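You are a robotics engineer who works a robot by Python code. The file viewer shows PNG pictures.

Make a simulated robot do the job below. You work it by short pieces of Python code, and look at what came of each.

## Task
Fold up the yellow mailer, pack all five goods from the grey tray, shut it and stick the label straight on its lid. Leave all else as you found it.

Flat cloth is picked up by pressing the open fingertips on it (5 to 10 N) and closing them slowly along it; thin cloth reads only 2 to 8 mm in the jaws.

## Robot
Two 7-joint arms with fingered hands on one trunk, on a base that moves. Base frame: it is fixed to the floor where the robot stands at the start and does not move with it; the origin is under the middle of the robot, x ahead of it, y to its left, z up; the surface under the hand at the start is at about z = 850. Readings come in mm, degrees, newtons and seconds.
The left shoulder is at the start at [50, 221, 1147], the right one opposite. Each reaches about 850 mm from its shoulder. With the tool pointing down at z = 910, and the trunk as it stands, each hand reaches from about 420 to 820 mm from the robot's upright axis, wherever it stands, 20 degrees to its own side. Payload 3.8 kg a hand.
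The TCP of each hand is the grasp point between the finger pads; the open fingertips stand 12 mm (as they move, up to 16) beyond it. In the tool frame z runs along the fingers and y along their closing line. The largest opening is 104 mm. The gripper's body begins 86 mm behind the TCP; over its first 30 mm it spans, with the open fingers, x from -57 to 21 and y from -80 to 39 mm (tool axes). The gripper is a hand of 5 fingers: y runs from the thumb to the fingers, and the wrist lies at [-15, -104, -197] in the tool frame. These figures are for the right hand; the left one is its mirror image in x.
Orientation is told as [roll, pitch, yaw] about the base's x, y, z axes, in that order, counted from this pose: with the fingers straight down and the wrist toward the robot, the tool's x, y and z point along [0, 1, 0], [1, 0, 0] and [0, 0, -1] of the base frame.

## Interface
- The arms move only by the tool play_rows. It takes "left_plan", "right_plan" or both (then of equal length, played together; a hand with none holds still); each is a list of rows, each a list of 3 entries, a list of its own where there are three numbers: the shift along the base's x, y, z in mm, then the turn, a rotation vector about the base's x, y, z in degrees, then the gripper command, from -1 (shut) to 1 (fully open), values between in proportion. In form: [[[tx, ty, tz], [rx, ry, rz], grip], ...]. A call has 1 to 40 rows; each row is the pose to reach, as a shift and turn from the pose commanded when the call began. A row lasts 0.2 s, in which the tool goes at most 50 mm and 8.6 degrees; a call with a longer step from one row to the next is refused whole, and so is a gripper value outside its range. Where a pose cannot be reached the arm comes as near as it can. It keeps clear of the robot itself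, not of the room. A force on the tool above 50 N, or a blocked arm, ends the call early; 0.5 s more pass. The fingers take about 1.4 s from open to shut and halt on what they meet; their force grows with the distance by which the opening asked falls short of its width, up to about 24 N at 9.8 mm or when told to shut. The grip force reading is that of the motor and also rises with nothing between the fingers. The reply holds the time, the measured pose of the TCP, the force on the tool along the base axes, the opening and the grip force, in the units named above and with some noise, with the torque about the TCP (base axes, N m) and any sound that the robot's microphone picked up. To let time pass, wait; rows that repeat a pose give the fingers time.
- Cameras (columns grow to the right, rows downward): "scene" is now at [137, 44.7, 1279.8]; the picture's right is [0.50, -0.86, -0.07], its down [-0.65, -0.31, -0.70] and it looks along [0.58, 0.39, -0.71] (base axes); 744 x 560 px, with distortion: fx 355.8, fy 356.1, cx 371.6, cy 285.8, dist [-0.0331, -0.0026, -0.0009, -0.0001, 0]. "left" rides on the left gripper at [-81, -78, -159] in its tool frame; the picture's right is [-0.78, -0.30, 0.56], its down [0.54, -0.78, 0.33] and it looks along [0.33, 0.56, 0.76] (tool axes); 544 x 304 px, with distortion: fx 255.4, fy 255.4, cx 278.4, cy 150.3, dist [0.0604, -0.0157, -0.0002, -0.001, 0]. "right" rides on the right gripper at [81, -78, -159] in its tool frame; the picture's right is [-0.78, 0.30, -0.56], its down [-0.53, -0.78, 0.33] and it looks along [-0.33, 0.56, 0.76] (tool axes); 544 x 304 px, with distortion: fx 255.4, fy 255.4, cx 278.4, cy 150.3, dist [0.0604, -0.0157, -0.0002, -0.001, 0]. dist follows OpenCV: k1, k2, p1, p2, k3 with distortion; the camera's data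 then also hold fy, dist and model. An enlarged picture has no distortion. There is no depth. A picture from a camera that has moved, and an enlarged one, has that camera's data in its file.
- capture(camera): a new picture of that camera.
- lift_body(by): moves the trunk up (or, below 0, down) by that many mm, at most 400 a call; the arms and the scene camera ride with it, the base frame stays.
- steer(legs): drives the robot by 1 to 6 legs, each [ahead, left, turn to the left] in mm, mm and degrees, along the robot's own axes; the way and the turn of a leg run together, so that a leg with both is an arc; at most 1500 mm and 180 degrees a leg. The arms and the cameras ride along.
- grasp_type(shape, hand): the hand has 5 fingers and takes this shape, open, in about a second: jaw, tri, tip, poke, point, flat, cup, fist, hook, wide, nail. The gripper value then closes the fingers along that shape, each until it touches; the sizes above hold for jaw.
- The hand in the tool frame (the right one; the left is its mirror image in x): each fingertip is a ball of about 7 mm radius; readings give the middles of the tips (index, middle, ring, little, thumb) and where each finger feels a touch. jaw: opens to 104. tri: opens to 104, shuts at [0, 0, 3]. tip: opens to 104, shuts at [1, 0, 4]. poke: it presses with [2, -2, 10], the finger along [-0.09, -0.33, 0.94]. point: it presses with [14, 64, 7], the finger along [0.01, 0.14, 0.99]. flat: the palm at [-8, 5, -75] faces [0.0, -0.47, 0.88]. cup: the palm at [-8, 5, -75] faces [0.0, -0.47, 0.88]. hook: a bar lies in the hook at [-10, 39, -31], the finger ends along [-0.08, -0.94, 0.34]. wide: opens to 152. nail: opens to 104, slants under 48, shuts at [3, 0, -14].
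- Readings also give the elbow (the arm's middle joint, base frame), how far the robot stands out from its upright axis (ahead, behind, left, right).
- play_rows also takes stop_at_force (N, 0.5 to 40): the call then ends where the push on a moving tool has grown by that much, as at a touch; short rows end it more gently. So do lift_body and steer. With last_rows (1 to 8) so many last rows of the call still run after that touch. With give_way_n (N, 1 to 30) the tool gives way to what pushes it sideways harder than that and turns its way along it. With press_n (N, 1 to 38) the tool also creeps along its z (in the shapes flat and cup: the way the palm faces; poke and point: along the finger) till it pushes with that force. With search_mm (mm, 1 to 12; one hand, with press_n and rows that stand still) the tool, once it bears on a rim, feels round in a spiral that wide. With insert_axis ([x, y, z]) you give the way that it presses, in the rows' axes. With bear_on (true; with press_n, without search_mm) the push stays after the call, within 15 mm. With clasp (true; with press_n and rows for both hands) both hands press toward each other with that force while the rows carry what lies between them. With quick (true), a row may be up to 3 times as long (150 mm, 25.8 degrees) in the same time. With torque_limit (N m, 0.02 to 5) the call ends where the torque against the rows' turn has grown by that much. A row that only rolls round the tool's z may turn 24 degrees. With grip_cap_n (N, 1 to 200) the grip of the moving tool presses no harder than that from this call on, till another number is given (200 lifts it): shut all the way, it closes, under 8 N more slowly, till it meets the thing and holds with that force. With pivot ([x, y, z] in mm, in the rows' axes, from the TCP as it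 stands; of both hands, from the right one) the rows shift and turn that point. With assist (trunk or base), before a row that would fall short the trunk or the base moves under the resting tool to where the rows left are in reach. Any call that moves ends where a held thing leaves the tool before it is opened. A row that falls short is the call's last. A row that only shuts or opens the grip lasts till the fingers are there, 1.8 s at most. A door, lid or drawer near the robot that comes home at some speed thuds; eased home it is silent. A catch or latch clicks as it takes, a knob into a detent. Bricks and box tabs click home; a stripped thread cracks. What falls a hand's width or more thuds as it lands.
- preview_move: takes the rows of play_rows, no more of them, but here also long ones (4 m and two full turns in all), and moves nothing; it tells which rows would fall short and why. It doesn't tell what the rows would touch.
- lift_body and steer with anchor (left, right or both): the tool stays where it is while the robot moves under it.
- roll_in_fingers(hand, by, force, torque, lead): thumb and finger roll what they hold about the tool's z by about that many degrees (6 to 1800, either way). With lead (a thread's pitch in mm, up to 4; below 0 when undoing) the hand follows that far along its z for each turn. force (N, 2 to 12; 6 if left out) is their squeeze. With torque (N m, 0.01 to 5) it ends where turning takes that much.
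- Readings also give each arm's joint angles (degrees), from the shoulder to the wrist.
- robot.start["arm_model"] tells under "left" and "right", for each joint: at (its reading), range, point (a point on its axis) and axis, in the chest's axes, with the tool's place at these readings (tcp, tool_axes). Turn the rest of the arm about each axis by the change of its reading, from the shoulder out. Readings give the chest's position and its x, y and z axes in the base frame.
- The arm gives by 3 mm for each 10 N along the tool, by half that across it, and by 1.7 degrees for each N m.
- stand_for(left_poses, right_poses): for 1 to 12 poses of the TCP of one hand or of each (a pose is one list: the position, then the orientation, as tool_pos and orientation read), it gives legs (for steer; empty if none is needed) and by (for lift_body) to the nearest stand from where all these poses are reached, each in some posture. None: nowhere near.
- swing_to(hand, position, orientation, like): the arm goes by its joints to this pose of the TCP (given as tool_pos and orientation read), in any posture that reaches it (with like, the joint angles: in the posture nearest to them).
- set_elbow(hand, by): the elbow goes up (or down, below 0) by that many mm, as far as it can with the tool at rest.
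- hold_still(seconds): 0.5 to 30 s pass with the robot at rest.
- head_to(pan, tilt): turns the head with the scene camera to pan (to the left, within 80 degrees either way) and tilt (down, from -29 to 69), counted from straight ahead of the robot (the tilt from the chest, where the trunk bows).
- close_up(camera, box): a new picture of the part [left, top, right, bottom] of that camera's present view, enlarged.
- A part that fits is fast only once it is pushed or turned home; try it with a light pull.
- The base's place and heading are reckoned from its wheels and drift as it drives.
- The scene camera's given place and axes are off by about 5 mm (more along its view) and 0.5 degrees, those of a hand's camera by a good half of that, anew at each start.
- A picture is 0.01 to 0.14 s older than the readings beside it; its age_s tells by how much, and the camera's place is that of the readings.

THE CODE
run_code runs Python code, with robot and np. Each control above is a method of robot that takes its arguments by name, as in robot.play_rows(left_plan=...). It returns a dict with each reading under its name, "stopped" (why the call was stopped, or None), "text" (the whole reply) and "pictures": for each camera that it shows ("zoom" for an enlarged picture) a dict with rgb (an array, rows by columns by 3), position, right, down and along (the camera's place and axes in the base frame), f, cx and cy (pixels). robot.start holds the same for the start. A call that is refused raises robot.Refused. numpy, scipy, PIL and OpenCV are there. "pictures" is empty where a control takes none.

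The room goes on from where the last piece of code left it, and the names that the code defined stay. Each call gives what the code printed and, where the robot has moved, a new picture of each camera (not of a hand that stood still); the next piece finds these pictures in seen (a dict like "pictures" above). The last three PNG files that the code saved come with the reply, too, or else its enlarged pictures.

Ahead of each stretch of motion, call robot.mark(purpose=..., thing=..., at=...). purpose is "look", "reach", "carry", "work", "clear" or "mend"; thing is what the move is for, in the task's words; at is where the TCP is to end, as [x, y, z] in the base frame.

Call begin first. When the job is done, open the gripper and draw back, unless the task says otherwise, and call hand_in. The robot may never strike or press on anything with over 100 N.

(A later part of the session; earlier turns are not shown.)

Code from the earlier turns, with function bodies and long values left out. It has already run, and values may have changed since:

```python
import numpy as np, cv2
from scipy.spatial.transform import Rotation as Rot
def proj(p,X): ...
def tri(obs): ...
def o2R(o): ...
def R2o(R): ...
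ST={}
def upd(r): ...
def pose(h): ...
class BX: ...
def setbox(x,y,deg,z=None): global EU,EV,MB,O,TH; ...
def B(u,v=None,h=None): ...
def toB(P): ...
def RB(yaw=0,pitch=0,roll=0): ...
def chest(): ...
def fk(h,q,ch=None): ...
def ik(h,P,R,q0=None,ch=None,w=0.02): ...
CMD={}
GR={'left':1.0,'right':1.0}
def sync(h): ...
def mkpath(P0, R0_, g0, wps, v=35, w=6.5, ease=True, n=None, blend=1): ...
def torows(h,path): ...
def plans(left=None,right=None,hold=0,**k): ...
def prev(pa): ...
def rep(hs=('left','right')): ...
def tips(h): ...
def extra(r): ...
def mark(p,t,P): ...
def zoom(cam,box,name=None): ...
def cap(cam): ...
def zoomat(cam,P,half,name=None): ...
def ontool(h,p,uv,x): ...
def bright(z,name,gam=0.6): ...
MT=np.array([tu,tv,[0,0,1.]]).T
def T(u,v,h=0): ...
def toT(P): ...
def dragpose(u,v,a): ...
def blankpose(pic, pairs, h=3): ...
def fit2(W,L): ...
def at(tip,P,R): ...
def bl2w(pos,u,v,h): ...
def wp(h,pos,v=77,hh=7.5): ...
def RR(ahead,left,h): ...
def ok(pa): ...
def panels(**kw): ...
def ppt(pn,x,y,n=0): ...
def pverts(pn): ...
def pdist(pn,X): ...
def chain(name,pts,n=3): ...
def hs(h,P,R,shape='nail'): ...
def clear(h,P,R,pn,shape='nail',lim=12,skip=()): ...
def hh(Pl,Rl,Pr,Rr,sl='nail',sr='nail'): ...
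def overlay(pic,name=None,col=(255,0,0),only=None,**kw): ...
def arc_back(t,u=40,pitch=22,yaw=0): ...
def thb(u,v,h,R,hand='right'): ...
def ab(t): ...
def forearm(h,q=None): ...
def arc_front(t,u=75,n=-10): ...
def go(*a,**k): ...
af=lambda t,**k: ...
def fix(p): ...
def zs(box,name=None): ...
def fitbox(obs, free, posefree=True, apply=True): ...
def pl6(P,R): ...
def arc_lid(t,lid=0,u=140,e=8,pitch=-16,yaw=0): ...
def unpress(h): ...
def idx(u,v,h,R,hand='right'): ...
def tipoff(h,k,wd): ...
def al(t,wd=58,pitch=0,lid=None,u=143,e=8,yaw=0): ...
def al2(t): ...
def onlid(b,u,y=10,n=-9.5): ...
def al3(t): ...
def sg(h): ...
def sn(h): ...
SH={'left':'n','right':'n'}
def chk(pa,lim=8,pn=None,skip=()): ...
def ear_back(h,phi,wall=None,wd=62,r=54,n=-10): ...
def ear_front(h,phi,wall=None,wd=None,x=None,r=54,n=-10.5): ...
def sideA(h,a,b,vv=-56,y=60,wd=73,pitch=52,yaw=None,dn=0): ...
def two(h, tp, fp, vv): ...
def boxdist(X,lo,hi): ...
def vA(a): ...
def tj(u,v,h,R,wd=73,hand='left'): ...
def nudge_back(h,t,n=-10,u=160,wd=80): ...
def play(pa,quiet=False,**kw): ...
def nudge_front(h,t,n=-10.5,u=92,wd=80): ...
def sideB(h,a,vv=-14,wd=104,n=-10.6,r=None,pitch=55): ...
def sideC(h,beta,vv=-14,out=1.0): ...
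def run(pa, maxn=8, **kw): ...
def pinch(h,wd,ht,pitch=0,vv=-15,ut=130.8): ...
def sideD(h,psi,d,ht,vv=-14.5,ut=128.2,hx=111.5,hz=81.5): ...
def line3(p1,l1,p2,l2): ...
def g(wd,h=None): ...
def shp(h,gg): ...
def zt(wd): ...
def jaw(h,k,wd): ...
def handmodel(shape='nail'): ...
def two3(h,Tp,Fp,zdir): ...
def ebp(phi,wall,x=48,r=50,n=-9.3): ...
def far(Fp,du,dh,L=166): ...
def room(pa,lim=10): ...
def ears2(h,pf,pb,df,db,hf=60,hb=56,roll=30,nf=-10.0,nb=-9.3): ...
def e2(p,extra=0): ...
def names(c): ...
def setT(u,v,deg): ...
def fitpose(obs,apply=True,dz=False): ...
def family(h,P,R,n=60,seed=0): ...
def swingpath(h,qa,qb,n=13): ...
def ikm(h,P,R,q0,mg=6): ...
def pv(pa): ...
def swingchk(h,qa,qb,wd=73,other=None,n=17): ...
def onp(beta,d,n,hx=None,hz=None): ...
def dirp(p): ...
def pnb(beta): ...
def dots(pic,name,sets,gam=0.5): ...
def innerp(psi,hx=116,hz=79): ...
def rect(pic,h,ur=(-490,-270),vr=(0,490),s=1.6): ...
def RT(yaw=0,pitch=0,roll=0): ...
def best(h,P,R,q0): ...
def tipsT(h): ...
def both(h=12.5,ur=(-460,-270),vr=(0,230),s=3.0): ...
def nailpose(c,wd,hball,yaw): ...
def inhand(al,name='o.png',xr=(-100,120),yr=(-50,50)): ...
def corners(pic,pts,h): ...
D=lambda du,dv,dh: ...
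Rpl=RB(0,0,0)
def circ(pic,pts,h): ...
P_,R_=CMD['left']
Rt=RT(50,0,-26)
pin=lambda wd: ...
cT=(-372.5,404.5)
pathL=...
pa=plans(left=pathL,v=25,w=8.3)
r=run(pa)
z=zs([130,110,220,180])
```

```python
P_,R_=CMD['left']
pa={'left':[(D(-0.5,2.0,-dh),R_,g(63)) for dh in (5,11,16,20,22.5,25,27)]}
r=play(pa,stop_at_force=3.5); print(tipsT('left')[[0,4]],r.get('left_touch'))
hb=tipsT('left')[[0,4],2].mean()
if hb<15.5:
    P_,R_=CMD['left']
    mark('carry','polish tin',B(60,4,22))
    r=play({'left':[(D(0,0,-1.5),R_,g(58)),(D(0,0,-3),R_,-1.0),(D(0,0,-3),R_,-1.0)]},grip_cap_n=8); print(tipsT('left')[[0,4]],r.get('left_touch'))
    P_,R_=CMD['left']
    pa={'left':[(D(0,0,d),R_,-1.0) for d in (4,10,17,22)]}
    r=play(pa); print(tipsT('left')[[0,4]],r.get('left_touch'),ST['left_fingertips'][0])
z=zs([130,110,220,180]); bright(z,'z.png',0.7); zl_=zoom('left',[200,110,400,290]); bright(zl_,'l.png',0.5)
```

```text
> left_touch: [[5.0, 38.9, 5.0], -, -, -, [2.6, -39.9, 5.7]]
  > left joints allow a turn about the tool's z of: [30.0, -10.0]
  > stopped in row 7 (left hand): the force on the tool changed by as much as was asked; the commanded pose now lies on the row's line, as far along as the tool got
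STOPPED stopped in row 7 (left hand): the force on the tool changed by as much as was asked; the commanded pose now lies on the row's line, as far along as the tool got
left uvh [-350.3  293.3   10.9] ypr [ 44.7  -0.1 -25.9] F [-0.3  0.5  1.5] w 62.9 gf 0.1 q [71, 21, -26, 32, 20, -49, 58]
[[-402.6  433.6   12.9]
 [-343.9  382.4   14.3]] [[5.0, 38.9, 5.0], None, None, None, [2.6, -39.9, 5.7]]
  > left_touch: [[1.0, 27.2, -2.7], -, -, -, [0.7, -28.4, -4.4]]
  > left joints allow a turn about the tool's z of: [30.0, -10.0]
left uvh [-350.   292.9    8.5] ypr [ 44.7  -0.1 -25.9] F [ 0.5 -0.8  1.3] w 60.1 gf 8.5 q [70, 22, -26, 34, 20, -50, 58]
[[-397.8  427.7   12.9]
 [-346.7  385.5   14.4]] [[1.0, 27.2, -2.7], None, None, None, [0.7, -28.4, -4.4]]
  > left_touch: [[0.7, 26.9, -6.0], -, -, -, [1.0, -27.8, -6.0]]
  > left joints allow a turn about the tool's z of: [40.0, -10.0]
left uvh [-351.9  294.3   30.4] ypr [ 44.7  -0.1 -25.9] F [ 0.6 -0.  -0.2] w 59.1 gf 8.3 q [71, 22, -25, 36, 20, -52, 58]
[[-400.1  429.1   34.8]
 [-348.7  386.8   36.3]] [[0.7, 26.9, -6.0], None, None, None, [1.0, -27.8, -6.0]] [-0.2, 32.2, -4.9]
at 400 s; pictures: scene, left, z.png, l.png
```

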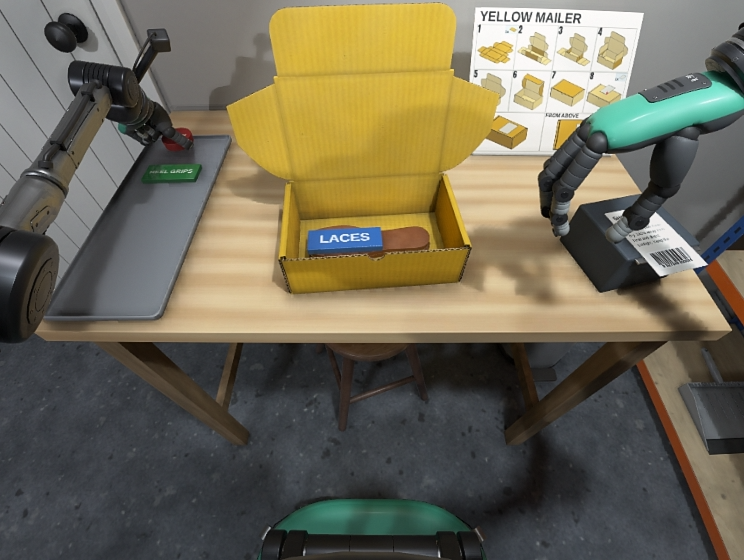

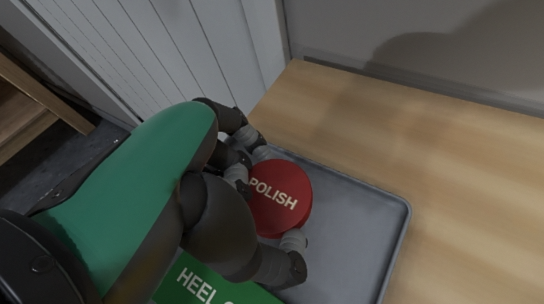

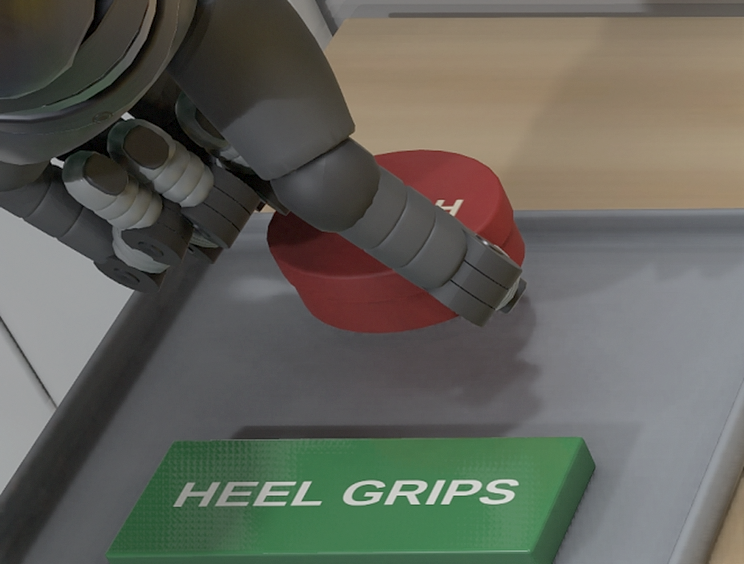

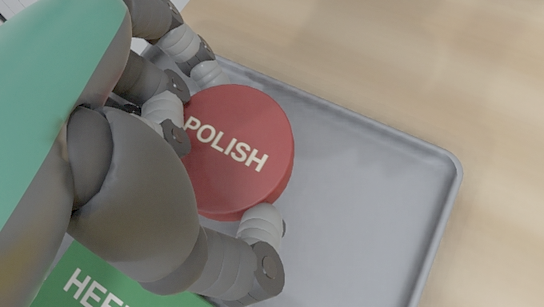

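```python
pn_=np.array([0.3,0,-5.2]); Rb=RB(0,0,-26)
pathL=[(at(pn_,T(-362,370,72),Rt),Rt,-1.,18),(at(pn_,T(-290,185,120),RT(28,0,-26)),RT(28,0,-26),-1.,32),(at(pn_,B(-130,-15,126),RB(6,0,-26)),RB(6,0,-26),-1.,32),(at(pn_,B(30,-2,122),Rb),Rb,-1.,30),(at(pn_,B(60,2,92),Rb),Rb,-1.,18),(at(pn_,B(60,2,36),Rb),Rb,-1.,16)]
pa=plans(left=pathL,v=20,w=7); print(len(pa['left'])); assert ok(pa); chk(pa,lim=15)
r=play(pa)
if not r['stopped']:
    print(tips('left')[[0,4]].mean(0)); P_,R_=CMD['left']
    pa={'left':[(P_+[0,0,-d],R_,-1.) for d in (3,6,8.5,11,13.5)]}; r=play(pa,stop_at_force=2.5); print(tips('left')[[0,4]],r.get('left_touch'))
z=zs([270,170,480,300]); bright(z,'z.png',0.7)
```

```text
28
28 rows; near: {} hands (68, 'cam', 'fin', 27)
  > left_touch: [[0.5, 27.2, -6.8], -, -, -, [1.6, -27.2, -6.4]]
  > left joints allow a turn about the tool's z of: [210.0, -60.0]
left uvh [61.8  0.7 30.6] ypr [ -0.3  -0.1 -26.2] F [-1.1  1.3 -0.6] w 57.8 gf 7.9 q [45, 17, -49, 107, 19, -78, 70]
[59.1  0.6 36.2]
  > left_touch: [[0.0, 27.4, -7.1], -, -, -, [-0.2, -26.3, -7.7]]
  > left joints allow a turn about the tool's z of: [210.0, -60.0]
  > stopped in row 5 (left hand): the force on the tool changed by as much as was asked; the commanded pose now lies on the row's line, as far along as the tool got
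STOPPED stopped in row 5 (left hand): the force on the tool changed by as much as was asked; the commanded pose now lies on the row's line, as far along as the tool got
left uvh [64.1  0.8 20.3] ypr [ -0.3  -0.1 -26.2] F [ 0.2 -0.8  0.5] w 57.4 gf 7.6 q [44, 17, -50, 106, 18, -76, 70]
[[ 61.9  33.   25.7]
 [ 60.9 -31.8  28.7]] [[0.0, 27.4, -7.1], None, None, None, [-0.2, -26.3, -7.7]]
at 408 s; pictures: scene, left, z.png
```

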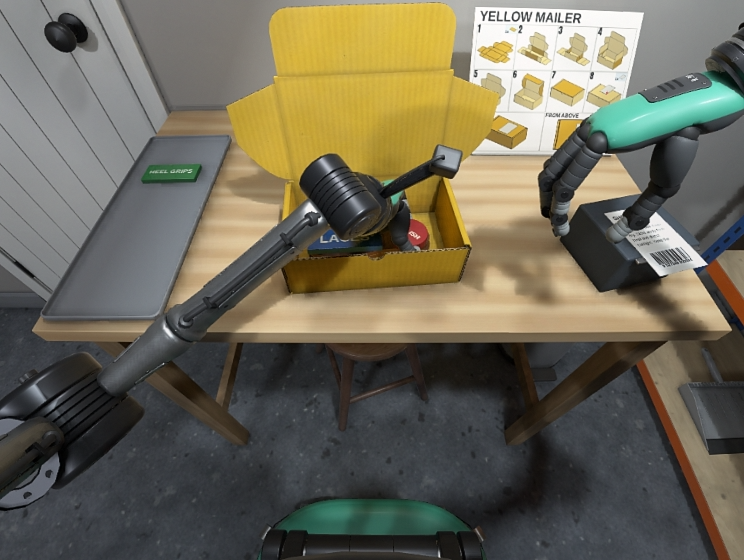

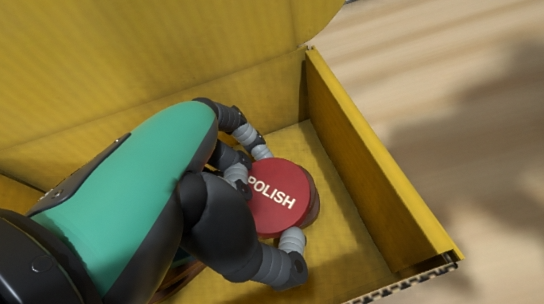

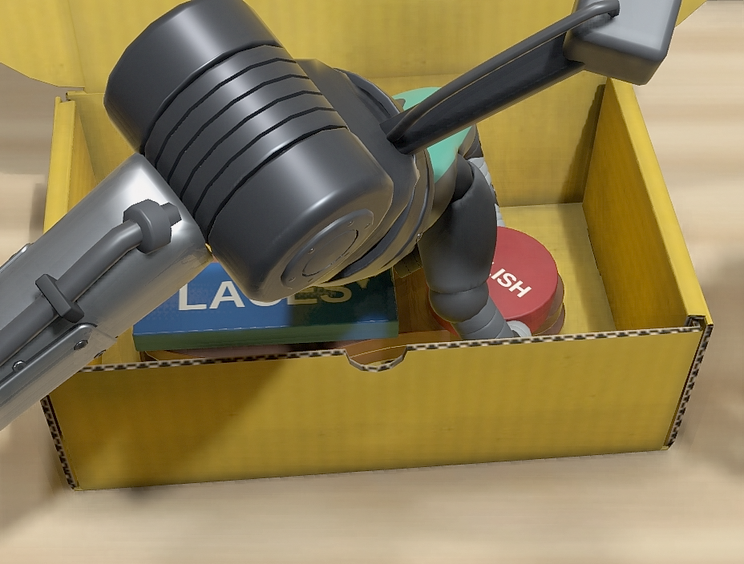

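```python
P_,R_=CMD['left']
mark('clear','polish tin',P_+[0,0,100])
Rn=RT(1.2); cG=(-371.5,330.3)
pathL=[(P_+[0,0,0.5],R_,g(66),1),(P_+[0,0,1.5],R_,g(66),0.5),(P_+[0,0,24],R_,g(66),10),(B(50,-4,108),RB(0,0,-18),g(60),28),(B(-130,-18,114),RB(-2),g(49),40),(T(-285,170,98),Rn,g(49),38),(T(cG[0]+8,cG[1]-22,50),Rn,g(49),36),(T(cG[0],cG[1],16),Rn,g(49),16)]
pa=plans(left=pathL,v=25,w=8.3); print(len(pa['left']),[round((q[2]+1)*52) for q in pa['left'][:9]]); assert ok(pa); chk({'left':pa['left'][4:]},lim=14)
mark('reach','heel grips',pa['left'][-1][0])
r=run(pa); print(tipsT('left')[[0,4]],tipsT('left')[[0,4]].mean(0))
HL=zoom('left',[160,60,460,304]); HS=zs([110,110,240,210]); both(12.5,ur=(-450,-290),vr=(270,390),s=3.4)
z=zs([270,170,480,300]); bright(z,'z.png',0.7)
```

```text
28 [6, 23, 41, 59, 66, 66, 66, 66, 65]
24 rows; near: {('l', 'itip', 'base'): (12.7, 0), ('l', 'ttip', 'base'): (12.2, 0), ('l', 'idx', 'b'): (5.5, 0), ('l', 'idx', 'lid'): (5.6, 3), ('l', 'thb', 'f'): (13.4, 4), ('l', 'idx', 'wl'): (10.6, 12)} hands (66, 'cam', 'fin', 0)
  > left joints allow a turn about the tool's z of: [30.0, -70.0]
  resync left 4.0
left uvh [-358.5  218.    17.5] ypr [-3.4 -0.2 -0.2] F [ 0.4 -0.4  0.1] w 48.9 gf 0.1 q [63, 34, -30, 54, 43, -64, 2]
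[[-374.   364.1   30.6]
 [-371.9  301.6   31.9]] [-373.   332.8   31.3]
at 414 s; pictures: scene, left, o.png, z.png
```

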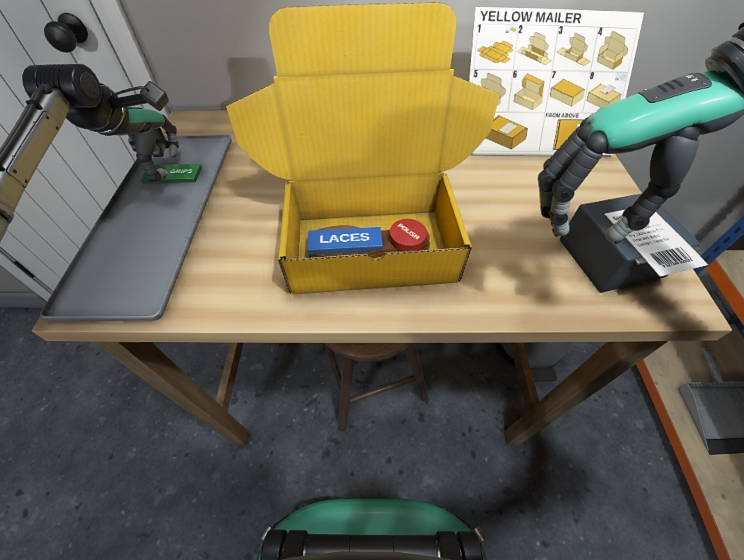

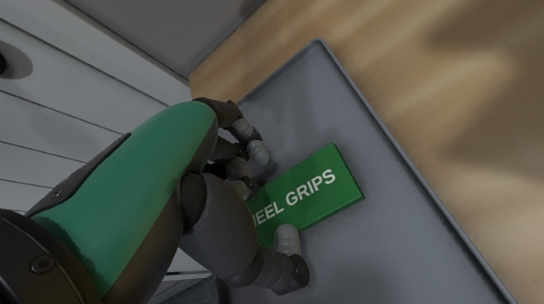

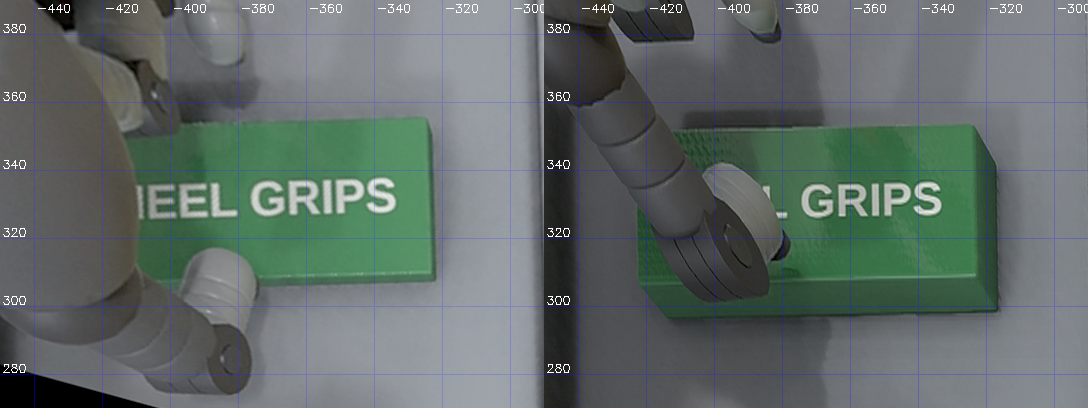

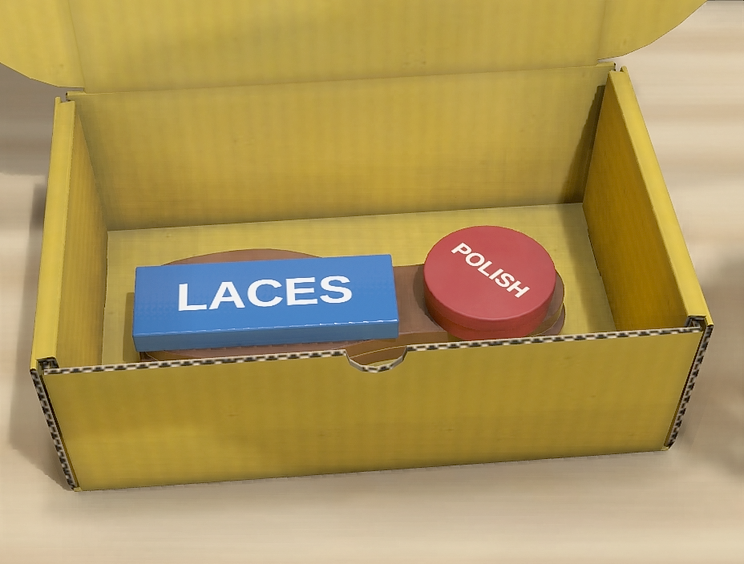

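```python
P_,R_=CMD['left']
pa={'left':[(D(0,-1.3,-dh),R_,g(49)) for dh in (5,10,14,17,19.5,22,24)]}
r=play(pa,stop_at_force=3); print(tipsT('left')[[0,4]],r.get('left_touch'))
hb=tipsT('left')[[0,4],2].mean()
if hb<13.0:
    P_,R_=CMD['left']
    mark('carry','heel grips',B(-38,0,23))
    r=play({'left':[(P_,R_,-1.0)]*2},press_n=3,grip_cap_n=7); print(tipsT('left')[[0,4]],r.get('left_touch'))
    unpress('left'); P_,R_=CMD['left']
    pa={'left':[(D(du,-du*1.8,d),R_,-1.0) for du,d in [(0,4),(0,10),(1,18),(3,28),(7,42),(14,56),(24,68),(38,78)]]}
    r=play(pa); print(tipsT('left')[[0,4]],r.get('left_touch'))
HS=zs([70,80,250,230]); HL=cap('left'); inhand(0,'o1.png',xr=(-80,80))
```

```text
> left_touch: [-, -, -, -, [2.7, -27.0, -5.3]]
  > left joints allow a turn about the tool's z of: [30.0, -70.0]
  > stopped in row 7 (left hand): the force on the tool changed by as much as was asked; the commanded pose now lies on the row's line, as far along as the tool got
STOPPED stopped in row 7 (left hand): the force on the tool changed by as much as was asked; the commanded pose now lies on the row's line, as far along as the tool got
left uvh [-358.   214.4   -1.3] ypr [-3.4 -0.1 -0.2] F [0.1 0.8 1.7] w 49.1 gf 0.1 q [61, 34, -30, 55, 43, -62, 2]
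[[-373.2  360.5   11.8]
 [-371.1  298.    13.1]] [None, None, None, None, [2.7, -27.0, -5.3]]
  > left_mean force: [0.36, 0.38, 1.01]
  > left_touch: [[-0.9, 22.1, -14.2], -, -, -, [-1.4, -22.7, -14.5]]
  > right_mean force: [0.01, -0.06, -0.16]
  > left joints allow a turn about the tool's z of: [30.0, -70.0]
left uvh [-360.7  214.    -2.7] ypr [-3.4 -0.1 -0.2] F [-1.  -0.5 -0.7] w 41.2 gf 7.0 q [61, 34, -30, 55, 43, -61, 2]
[[-374.3  355.7   11.8]
 [-373.7  300.4   12.5]] [[-0.9, 22.1, -14.2], None, None, None, [-1.4, -22.7, -14.5]]
  > left_touch: [[-1.8, 23.4, -14.2], -, -, -, [-0.8, -22.7, -14.5]]
  > left joints allow a turn about the tool's z of: [80.0, -120.0]
left uvh [-326.3  140.3   76.3] ypr [-3.4 -0.   0.1] F [ 0.2  0.9 -0.4] w 40.6 gf 7.5 q [52, 45, -25, 87, 44, -77, 17]
[[-333.3  285.4   90.8]
 [-331.9  230.8   91.2]] [[-1.8, 23.4, -14.2], None, None, None, [-0.8, -22.7, -14.5]]
at 419 s; pictures: scene, left, o1.png
```

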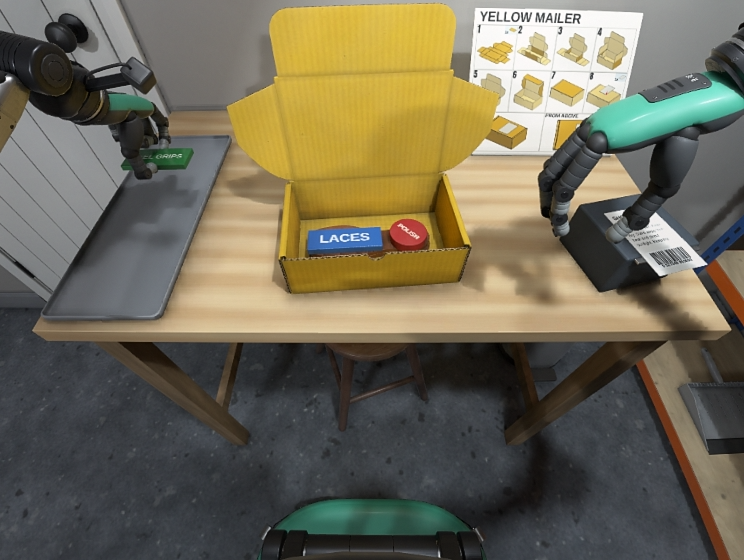

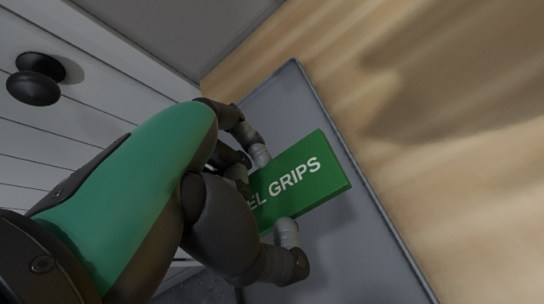

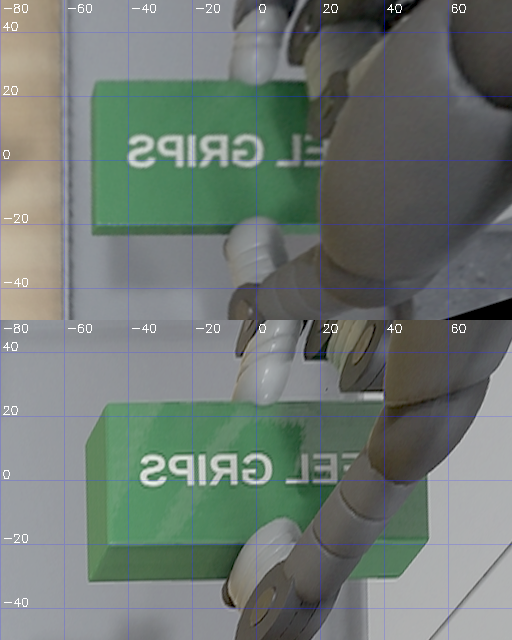

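```python
pathL=[(T(-268,152,106),RT(2),-1.,28),(B(-140,-14,112),RB(-1),-1.,30),(B(-48,-1,108),Rpl,-1.,22),(B(-38,0.5,84),Rpl,-1.,16),(B(-38,0.5,31),Rpl,-1.,16)]
pa=plans(left=pathL,v=20,w=7); print(len(pa['left'])); assert ok(pa); chk(pa,lim=15)
r=play(pa)
if not r['stopped']:
    print(toB(pose('left')[0])); P_,R_=CMD['left']
    pa={'left':[(P_+[0,0,-d],R_,-1.) for d in (3,6,8.5,11,13.5)]}; r=play(pa,stop_at_force=2.2); print(tips('left')[[0,4]],r.get('left_touch'))
z=zs([270,170,480,300]); bright(z,'z.png',0.7)
```

```text
20
20 rows; near: {} hands (75, 'cam', 'fin', 19)
  > left_touch: [[-2.4, 22.5, -14.0], -, -, -, [-1.0, -21.8, -13.2]]
  > left joints allow a turn about the tool's z of: [220.0, -30.0]
left uvh [-33.7   0.8  32.7] ypr [-0.3  0.3  0.2] F [ 0.7 -0.1 -0.2] w 40.6 gf 7.2 q [52, 22, -53, 110, 17, -98, 59]
  resync left 4.6
[-33.7   0.8  32.7]
  > left_touch: [[-2.6, 22.2, -13.5], -, -, -, [-1.5, -22.5, -13.4]]
  > left joints allow a turn about the tool's z of: [220.0, -30.0]
  > stopped in row 5 (left hand): the force on the tool changed by as much as was asked; the commanded pose now lies on the row's line, as far along as the tool got
STOPPED stopped in row 5 (left hand): the force on the tool changed by as much as was asked; the commanded pose now lies on the row's line, as far along as the tool got
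left uvh [-37.5   1.2  23.8] ypr [-0.3  0.3  0.2] F [ 0.6 -0.1  0.2] w 40.6 gf 7.0 q [51, 23, -53, 110, 16, -97, 60]
[[-35.   27.8  38.4]
 [-35.5 -26.9  38.5]] [[-2.6, 22.2, -13.5], None, None, None, [-1.5, -22.5, -13.4]]
at 426 s; pictures: scene, left, z.png
```

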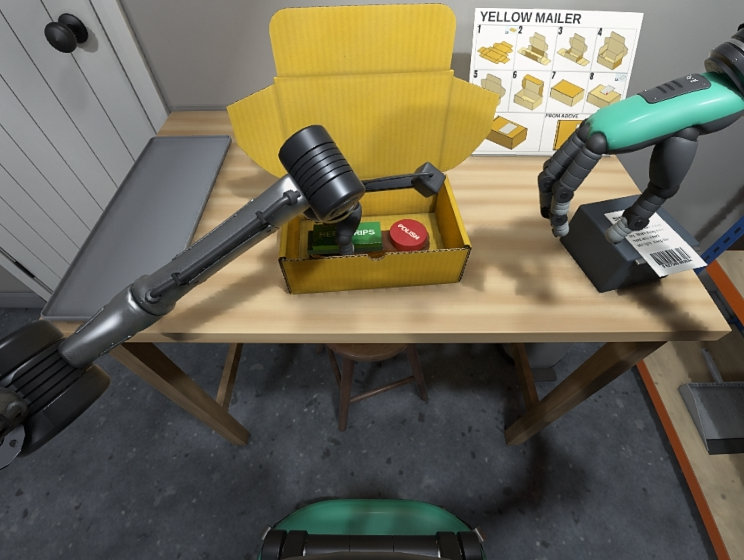

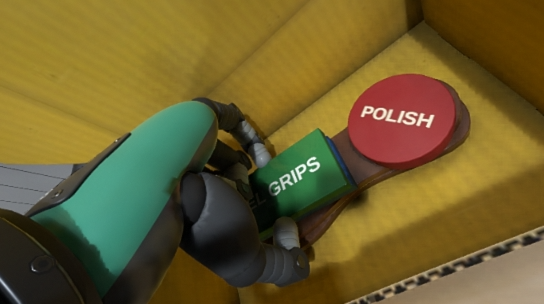

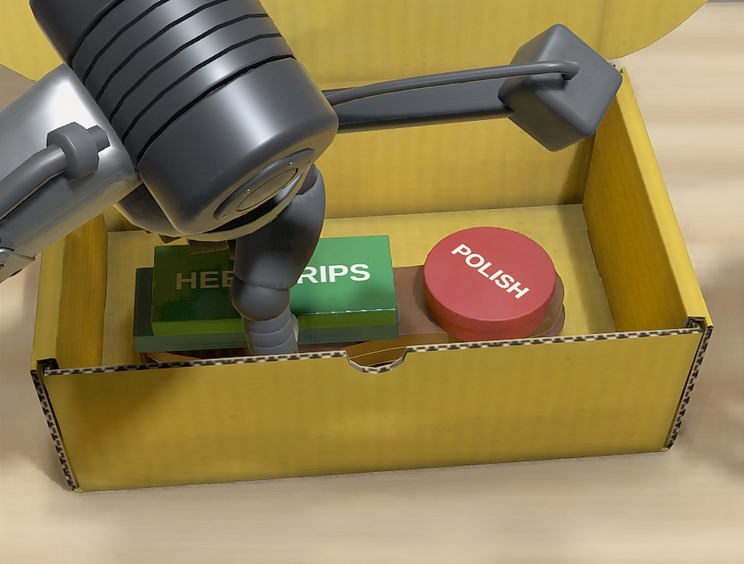

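```python
pn=panels(); print(pn['lid'][0],pn['wr'][0],pn['t'][0],sep='\n')
print(set(hs('right',*pose('right'),30)[0]))
Rx_=lambda d: Rot.from_euler('x',d,degrees=True).as_matrix()
def wingp(h,th,lam,psi,roll=33,dep=38,s_=108,wd=0,pre=0,tk=65,back=0):
    s=sg(h); pn=panels(lid=lam,wl=th,wr=th,t=tk,b=90)
    c=np.array(ppt(pn['w'+sn(h)],s_,dep,-1.1),float)
    sv=Rx_(lam)@np.array([0,0,1.]); c=c-pre*sv
    R_=MB@Rx_(lam)@MB.T@RB(s*psi,0,s*roll)
    return (B(*c)-R_@np.array([0,0,3.+back]),R_,g(wd)),pn
print(ppt(panels(lid=0,wr=0,b=90)['wr'],108,38,-1.1),ppt(panels(lid=0,wr=90,b=90)['wr'],108,38,-1.1))
qL=np.array(ST['left_joint angles']); qR=np.array(ST['right_joint angles'])
for roll,pm in ((33,-62),(42,-66)):
  print('roll',roll)
  for th,lam,psi in [(0,-8,0),(25,-7,-38),(50,-6,-54),(75,-5,pm+2),(93,-3,pm),(93,20,pm),(93,42,pm)]:
    (Pr_,Rr_,_),pn=wingp('right',th,lam,psi,roll); (Pl_,Rl_,_),_=wingp('left',th,lam,psi,roll)
    cl=clear('right',Pr_,Rr_,pn,shape=2,lim=14); cl={k:v for k,v in cl.items() if k[1]!='wr' or k[0] not in('ttip','itip')}
    o1=ikm('right',Pr_,Rr_,np.array([50,40,-40,100,40,-70,30.]),3); o2=ikm('left',Pl_,Rl_,np.array([50,40,-40,100,40,-70,30.]),3)
    print(th,lam,toB(Pr_).round(),cl,hh(Pl_,Rl_,Pr_,Rr_,2,2),o1[0].round().tolist(),round(o1[1]),o2[0].round().tolist(),round(o2[1]))
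```

```text
(array([ 0. , 74.5, 77.5]), array([1., 0., 0.]), array([0. , 0.1, 1. ]), array([ 0. , -1. ,  0.1]))
(array([110. ,  74.5,  77.5]), array([0. , 0.1, 1. ]), array([1., 0., 0.]), array([ 0. , -1. ,  0.1]))
(array([  0. ,  94.5, 219.6]), array([1., 0., 0.]), array([0. , 0.1, 1. ]), array([ 0. , -1. ,  0.1]))
{'thb', 'itip', 'cam', 'fin', 'ttip', 'palm'}
[148.   75.6 185.5] [111.1  36.5 185.5]
roll 33
0 -8 [150.  91. 187.] {('thb', 'wr'): 4.5, ('fin', 'wr'): 5.6} (271, 'itip', 'itip') [66.0, 31.0, -27.0, 84.0, 65.0, -86.0, 37.0] 0 [60.0, 37.0, -25.0, 97.0, 61.0, -86.0, 50.0] 0
25 -7 [146.  72. 189.] {('thb', 'wr'): 6.2, ('fin', 'wr'): 1.0} (157, 'cam', 'cam') [59.0, 28.0, -29.0, 106.0, 31.0, -99.0, 78.0] 0 [56.0, 27.0, -27.0, 113.0, 25.0, -107.0, 85.0] 0
50 -6 [136.  56. 191.] {('thb', 'wr'): 5.0, ('fin', 'wr'): 4.2} (91, 'cam', 'cam') [58.0, 21.0, -31.0, 110.0, 15.0, -112.0, 90.0] 0 [75.0, 37.0, -53.0, 114.0, 34.0, -112.0, 117.0] 0
75 -5 [122.  46. 191.] {('thb', 'wr'): 2.1, ('fin', 'wr'): 6.8} (46, 'cam', 'cam') [71.0, 30.0, -49.0, 111.0, 27.0, -112.0, 110.0] 0 [89.0, 38.0, -70.0, 113.0, 43.0, -112.0, 133.0] 0
93 -3 [110.  41. 190.] {('thb', 'wr'): 0.0, ('fin', 'wr'): 6.4, ('thb', 't'): 13.9} (18, 'cam', 'cam') [75.0, 31.0, -55.0, 112.0, 29.0, -112.0, 118.0] 0 [93.0, 37.0, -76.0, 114.0, 45.0, -112.0, 140.0] 0
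93 20 [110.  -0. 168.] {('thb', 'wr'): 0.0, ('fin', 'wr'): 6.4, ('thb', 't'): 13.9} (18, 'cam', 'cam') [32.0, 19.0, -36.0, 133.0, -23.0, -98.0, 102.0] 0 [35.0, 18.0, -43.0, 132.0, -31.0, -109.0, 107.0] 0
93 42 [110. -29. 133.] {('thb', 'wr'): 0.0, ('fin', 'wr'): 6.4, ('thb', 't'): 13.9} (18, 'cam', 'cam') [16.0, 32.0, -46.0, 134.0, -51.0, -78.0, 131.0] 0 [25.0, 30.0, -58.0, 132.0, -56.0, -96.0, 133.0] 0
roll 42
0 -8 [150.  91. 187.] {('thb', 'wr'): 3.9, ('fin', 'wr'): 5.6} (272, 'itip', 'itip') [62.0, 31.0, -23.0, 84.0, 70.0, -82.0, 37.0] 0 [54.0, 38.0, -20.0, 98.0, 66.0, -80.0, 51.0] 0
25 -7 [146.  72. 189.] {('thb', 'wr'): 6.4, ('fin', 'wr'): 0.7} (208, 'cam', 'cam') [52.0, 29.0, -24.0, 110.0, 31.0, -92.0, 81.0] 0 [48.0, 28.0, -21.0, 118.0, 23.0, -100.0, 88.0] 0
50 -6 [136.  56. 190.] {('thb', 'wr'): 4.7, ('fin', 'wr'): 4.2} (128, 'cam', 'cam') [51.0, 21.0, -27.0, 116.0, 12.0, -105.0, 92.0] 0 [54.0, 27.0, -34.0, 120.0, 12.0, -112.0, 106.0] 0
75 -5 [122.  46. 191.] {('thb', 'wr'): 1.6, ('fin', 'wr'): 7.3} (65, 'cam', 'cam') [57.0, 22.0, -37.0, 116.0, 8.0, -112.0, 106.0] 0 [85.0, 39.0, -69.0, 118.0, 35.0, -112.0, 142.0] 0
93 -3 [110.  40. 190.] {('thb', 'wr'): -1.3, ('fin', 'wr'): 7.9} (35, 'cam', 'cam') [64.0, 28.0, -48.0, 117.0, 14.0, -112.0, 119.0] 0 [39.0, -8.0, -24.0, 118.0, -38.0, -112.0, 84.0] 0
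93 20 [110.  -1. 167.] {('thb', 'wr'): -1.3, ('fin', 'wr'): 7.9} (35, 'cam', 'cam') [25.0, 18.0, -36.0, 134.0, -31.0, -89.0, 110.0] 0 [30.0, 19.0, -45.0, 133.0, -39.0, -103.0, 117.0] 0
93 42 [110. -29. 133.] {('thb', 'wr'): -1.3, ('fin', 'wr'): 7.9} (35, 'cam', 'cam') [19.0, 36.0, -52.0, 131.0, -58.0, -78.0, 148.0] 0 [26.0, 32.0, -62.0, 129.0, -62.0, -95.0, 146.0] 0
at 426 s; pictures: none, as the robot has not moved
```

```python
import inspect
ps=cap('scene'); pl=cap('left'); pr=cap('right')
bright(ps,'s.png',0.8); bright(pl,'l.png',0.8); bright(pr,'r.png',0.8)
rep()
print(toB(pose('left')[0]), toB(pose('right')[0]))
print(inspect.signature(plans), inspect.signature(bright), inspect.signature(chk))
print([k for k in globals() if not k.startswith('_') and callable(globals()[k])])
```

```text
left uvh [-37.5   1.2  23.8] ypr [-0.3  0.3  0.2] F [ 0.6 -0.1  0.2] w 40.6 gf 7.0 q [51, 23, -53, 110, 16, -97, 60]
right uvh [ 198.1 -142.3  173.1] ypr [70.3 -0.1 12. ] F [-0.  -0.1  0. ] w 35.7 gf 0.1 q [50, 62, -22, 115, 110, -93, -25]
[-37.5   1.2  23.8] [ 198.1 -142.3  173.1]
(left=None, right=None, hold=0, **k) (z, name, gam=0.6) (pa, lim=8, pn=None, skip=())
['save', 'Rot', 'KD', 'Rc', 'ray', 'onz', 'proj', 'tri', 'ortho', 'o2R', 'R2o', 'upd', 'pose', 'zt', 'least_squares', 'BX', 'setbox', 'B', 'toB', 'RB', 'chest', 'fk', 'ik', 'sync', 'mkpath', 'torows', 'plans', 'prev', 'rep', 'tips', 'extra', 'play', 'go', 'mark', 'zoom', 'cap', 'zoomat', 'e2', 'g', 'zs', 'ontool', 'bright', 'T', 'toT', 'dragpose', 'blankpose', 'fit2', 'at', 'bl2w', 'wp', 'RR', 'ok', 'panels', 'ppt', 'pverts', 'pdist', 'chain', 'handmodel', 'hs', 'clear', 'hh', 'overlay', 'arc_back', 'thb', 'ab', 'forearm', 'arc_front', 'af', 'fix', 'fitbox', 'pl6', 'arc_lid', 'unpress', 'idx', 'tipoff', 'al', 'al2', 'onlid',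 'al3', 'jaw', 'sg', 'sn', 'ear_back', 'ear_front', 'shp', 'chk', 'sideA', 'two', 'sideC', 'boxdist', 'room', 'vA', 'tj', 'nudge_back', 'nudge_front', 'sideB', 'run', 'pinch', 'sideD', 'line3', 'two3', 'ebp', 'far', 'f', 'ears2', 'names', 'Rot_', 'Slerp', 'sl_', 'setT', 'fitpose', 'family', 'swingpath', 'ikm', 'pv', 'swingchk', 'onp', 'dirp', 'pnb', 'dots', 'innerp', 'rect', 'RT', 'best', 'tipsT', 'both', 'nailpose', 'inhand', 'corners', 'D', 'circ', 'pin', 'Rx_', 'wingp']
at 426 s; pictures: s.png, l.png, r.png
```

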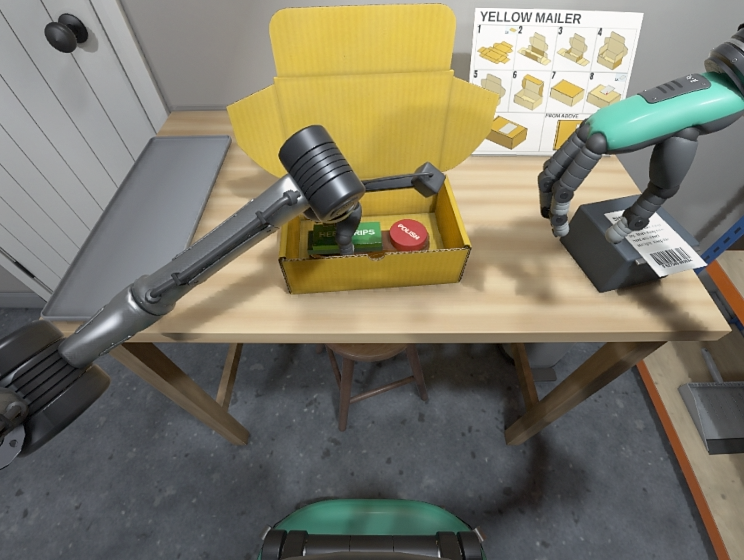

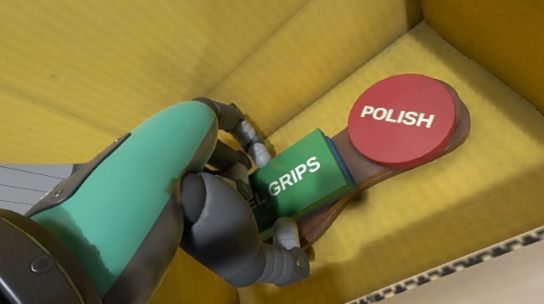

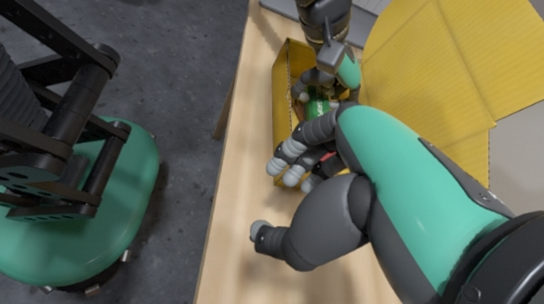

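```python
z=zs([470,5,650,160],'z.png')
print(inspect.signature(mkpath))
Pl,Rl=pose('left')
wl=[(Pl,Rl,g(49.5))]
pa=plans(left=[(CMD['left'][0],CMD['left'][1],g(49.5))],hold=2)
print(len(pa['left']),[round(p[2],2) for p in pa['left']])
print(ST.keys())
```

```text
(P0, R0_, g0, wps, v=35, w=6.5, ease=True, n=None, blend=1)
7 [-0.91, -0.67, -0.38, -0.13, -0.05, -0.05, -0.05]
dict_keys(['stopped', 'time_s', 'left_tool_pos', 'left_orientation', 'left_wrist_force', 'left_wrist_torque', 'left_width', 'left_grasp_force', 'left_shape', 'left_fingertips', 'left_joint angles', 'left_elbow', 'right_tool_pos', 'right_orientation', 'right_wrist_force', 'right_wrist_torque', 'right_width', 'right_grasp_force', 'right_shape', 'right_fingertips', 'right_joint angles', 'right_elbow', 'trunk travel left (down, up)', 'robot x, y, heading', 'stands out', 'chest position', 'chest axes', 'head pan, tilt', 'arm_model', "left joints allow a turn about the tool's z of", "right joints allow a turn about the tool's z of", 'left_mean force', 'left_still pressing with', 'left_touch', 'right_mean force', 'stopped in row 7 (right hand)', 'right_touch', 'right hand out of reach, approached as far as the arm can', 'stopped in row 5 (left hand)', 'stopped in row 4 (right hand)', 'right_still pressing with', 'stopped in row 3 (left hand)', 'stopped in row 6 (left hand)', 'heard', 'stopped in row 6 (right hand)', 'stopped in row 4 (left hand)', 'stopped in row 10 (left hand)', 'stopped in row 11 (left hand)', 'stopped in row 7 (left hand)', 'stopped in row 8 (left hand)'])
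at 426 s; pictures: z.png
```

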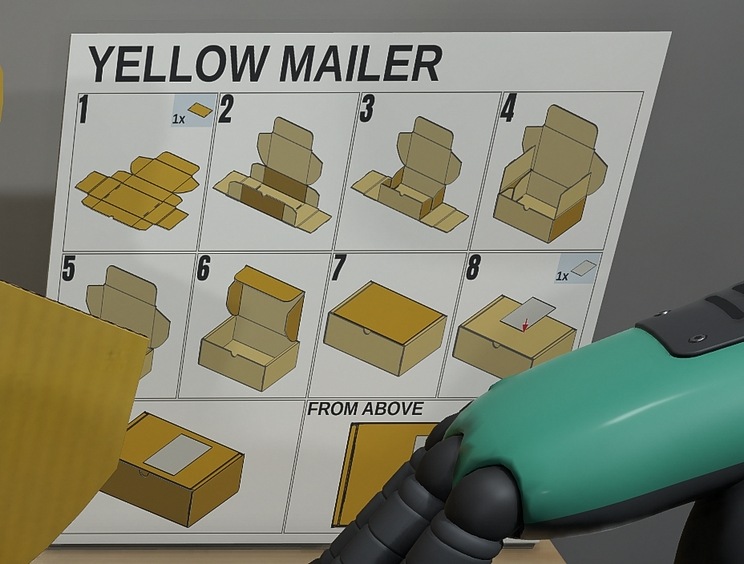

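```python
P0,R0l=CMD['left'][0].copy(),CMD['left'][1].copy()
print(toB(P0))
pa1=plans(left=[(P0,R0l,g(49.5))],hold=1)
GRs=GR['left']; GR['left']=g(49.5)
up=MB@np.array([0,0,1.])
pa2=plans(left=[(P0+up*30,R0l,g(49.5),15),(P0+up*95,R0l,g(49.5),35),(B(-130,-10,190),RB(0,0,-20),g(60),40),(B(-200,20,240),RB(0,0,-33),g(70),40)])
GR['left']=GRs
pa={'left':pa1['left']+pa2['left']}
chk(pa); room(pa); print(ok(pa), len(pa['left']))
print(sg('left'),sg('right'))
(P,R,gg),pn=wingp('left',0,-8,0,wd=36,back=55); print(toB(P), R.round(2), RB(0,0,-33).round(2))
```

```text
[-37.5   1.2  23.8]
17 rows; near: {('l', 'idx', 'b'): (5.5, 3), ('l', 'idx', 'lid'): (6.3, 7)} hands (74, 'cam', 'fin', 6)
room {}
True 17
-1 1
[-179.6   97.4  232.5] [[-0.4  0.9  0.1]
 [ 0.8  0.3 -0.6]
 [-0.5 -0.1 -0.8]] [[-0.3  0.9  0.2]
 [ 0.8  0.3 -0.5]
 [-0.5  0.  -0.8]]
at 426 s; pictures: scene
```

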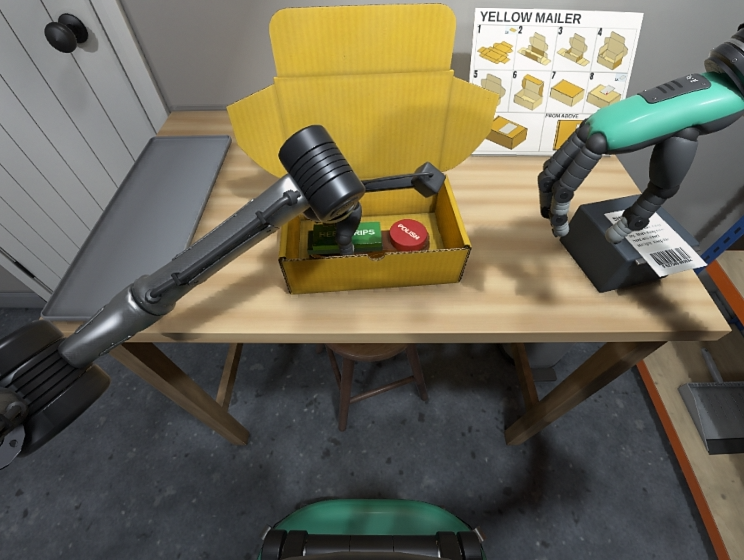

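```python
vv=MB@np.array([0,1.,0])
GRs=GR['left']; GR['left']=g(49.5)
pa2=plans(left=[(P0+up*30,R0l,g(49.5),15),(P0+up*95-vv*8,R0l,g(49.5),35),(B(-130,-10,190),RB(0,0,-20),g(50),40),(B(-205,35,245),RB(0,0,-33),g(60),40)])
GR['left']=GRs
pa={'left':pa1['left']+[pa1['left'][-1]]+pa2['left']}
chk(pa); assert ok(pa)
mark('clear','heel grips',B(-205,35,245))
r=run(pa,grip_cap_n=200)
print(r['stopped'])
```

```text
19 rows; near: {('l', 'idx', 'b'): (5.5, 3), ('l', 'idx', 'lid'): (6.0, 8)} hands (74, 'cam', 'fin', 7)
  > left joints allow a turn about the tool's z of: [140.0, -160.0]
left uvh [-203.    34.4  243.5] ypr [ -0.3  -0.3 -33.3] F [-0.2 -0.5 -0.1] w 59.8 gf 0.0 q [50, 34, -2, 112, 58, -99, 44]
None
at 431 s; pictures: scene, left
```

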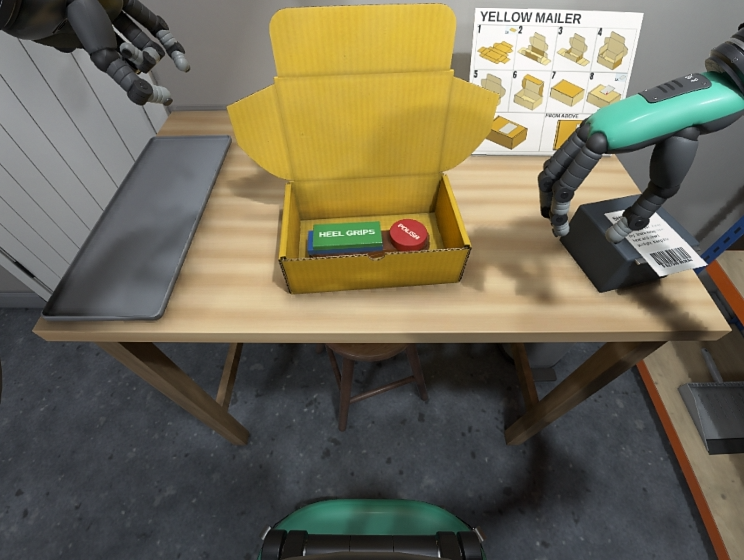

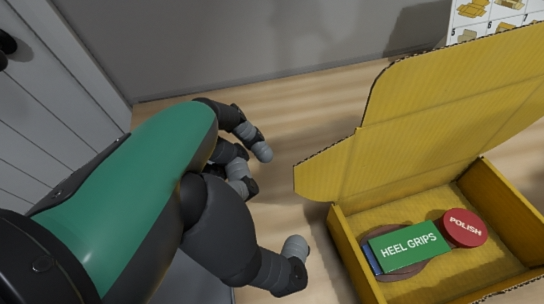

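```python
mark('reach','mailer lid wing',B(-205,35,245))
r=robot.grasp_type(shape='jaw',hand='left'); upd(r); SH['left']='j'; GR['left']=1.0; sync('left'); rep()
ps=cap('scene'); pl=cap('left'); pr=cap('right')
z=zs([210,0,520,300]); overlay(z,'o1.png')
zl=zoom('left',[270,0,544,304]); overlay(zl,'o2.png')
zr=zoom('right',[230,0,544,250]); overlay(zr,'o3.png')
```

```text
left uvh [-202.5   34.6  243.3] ypr [ -0.4  -0.2 -33. ] F [-0.4 -0.2  0.3] w 96.4 gf 0.0 q [50, 34, -2, 112, 57, -99, 44]
right uvh [ 198.  -142.3  173.3] ypr [70.3 -0.1 11.9] F [-0.3  1.2  0. ] w 35.7 gf 0.0 q [50, 62, -22, 115, 110, -93, -25]
at 435 s; pictures: scene, left, o1.png, o2.png, o3.png
```

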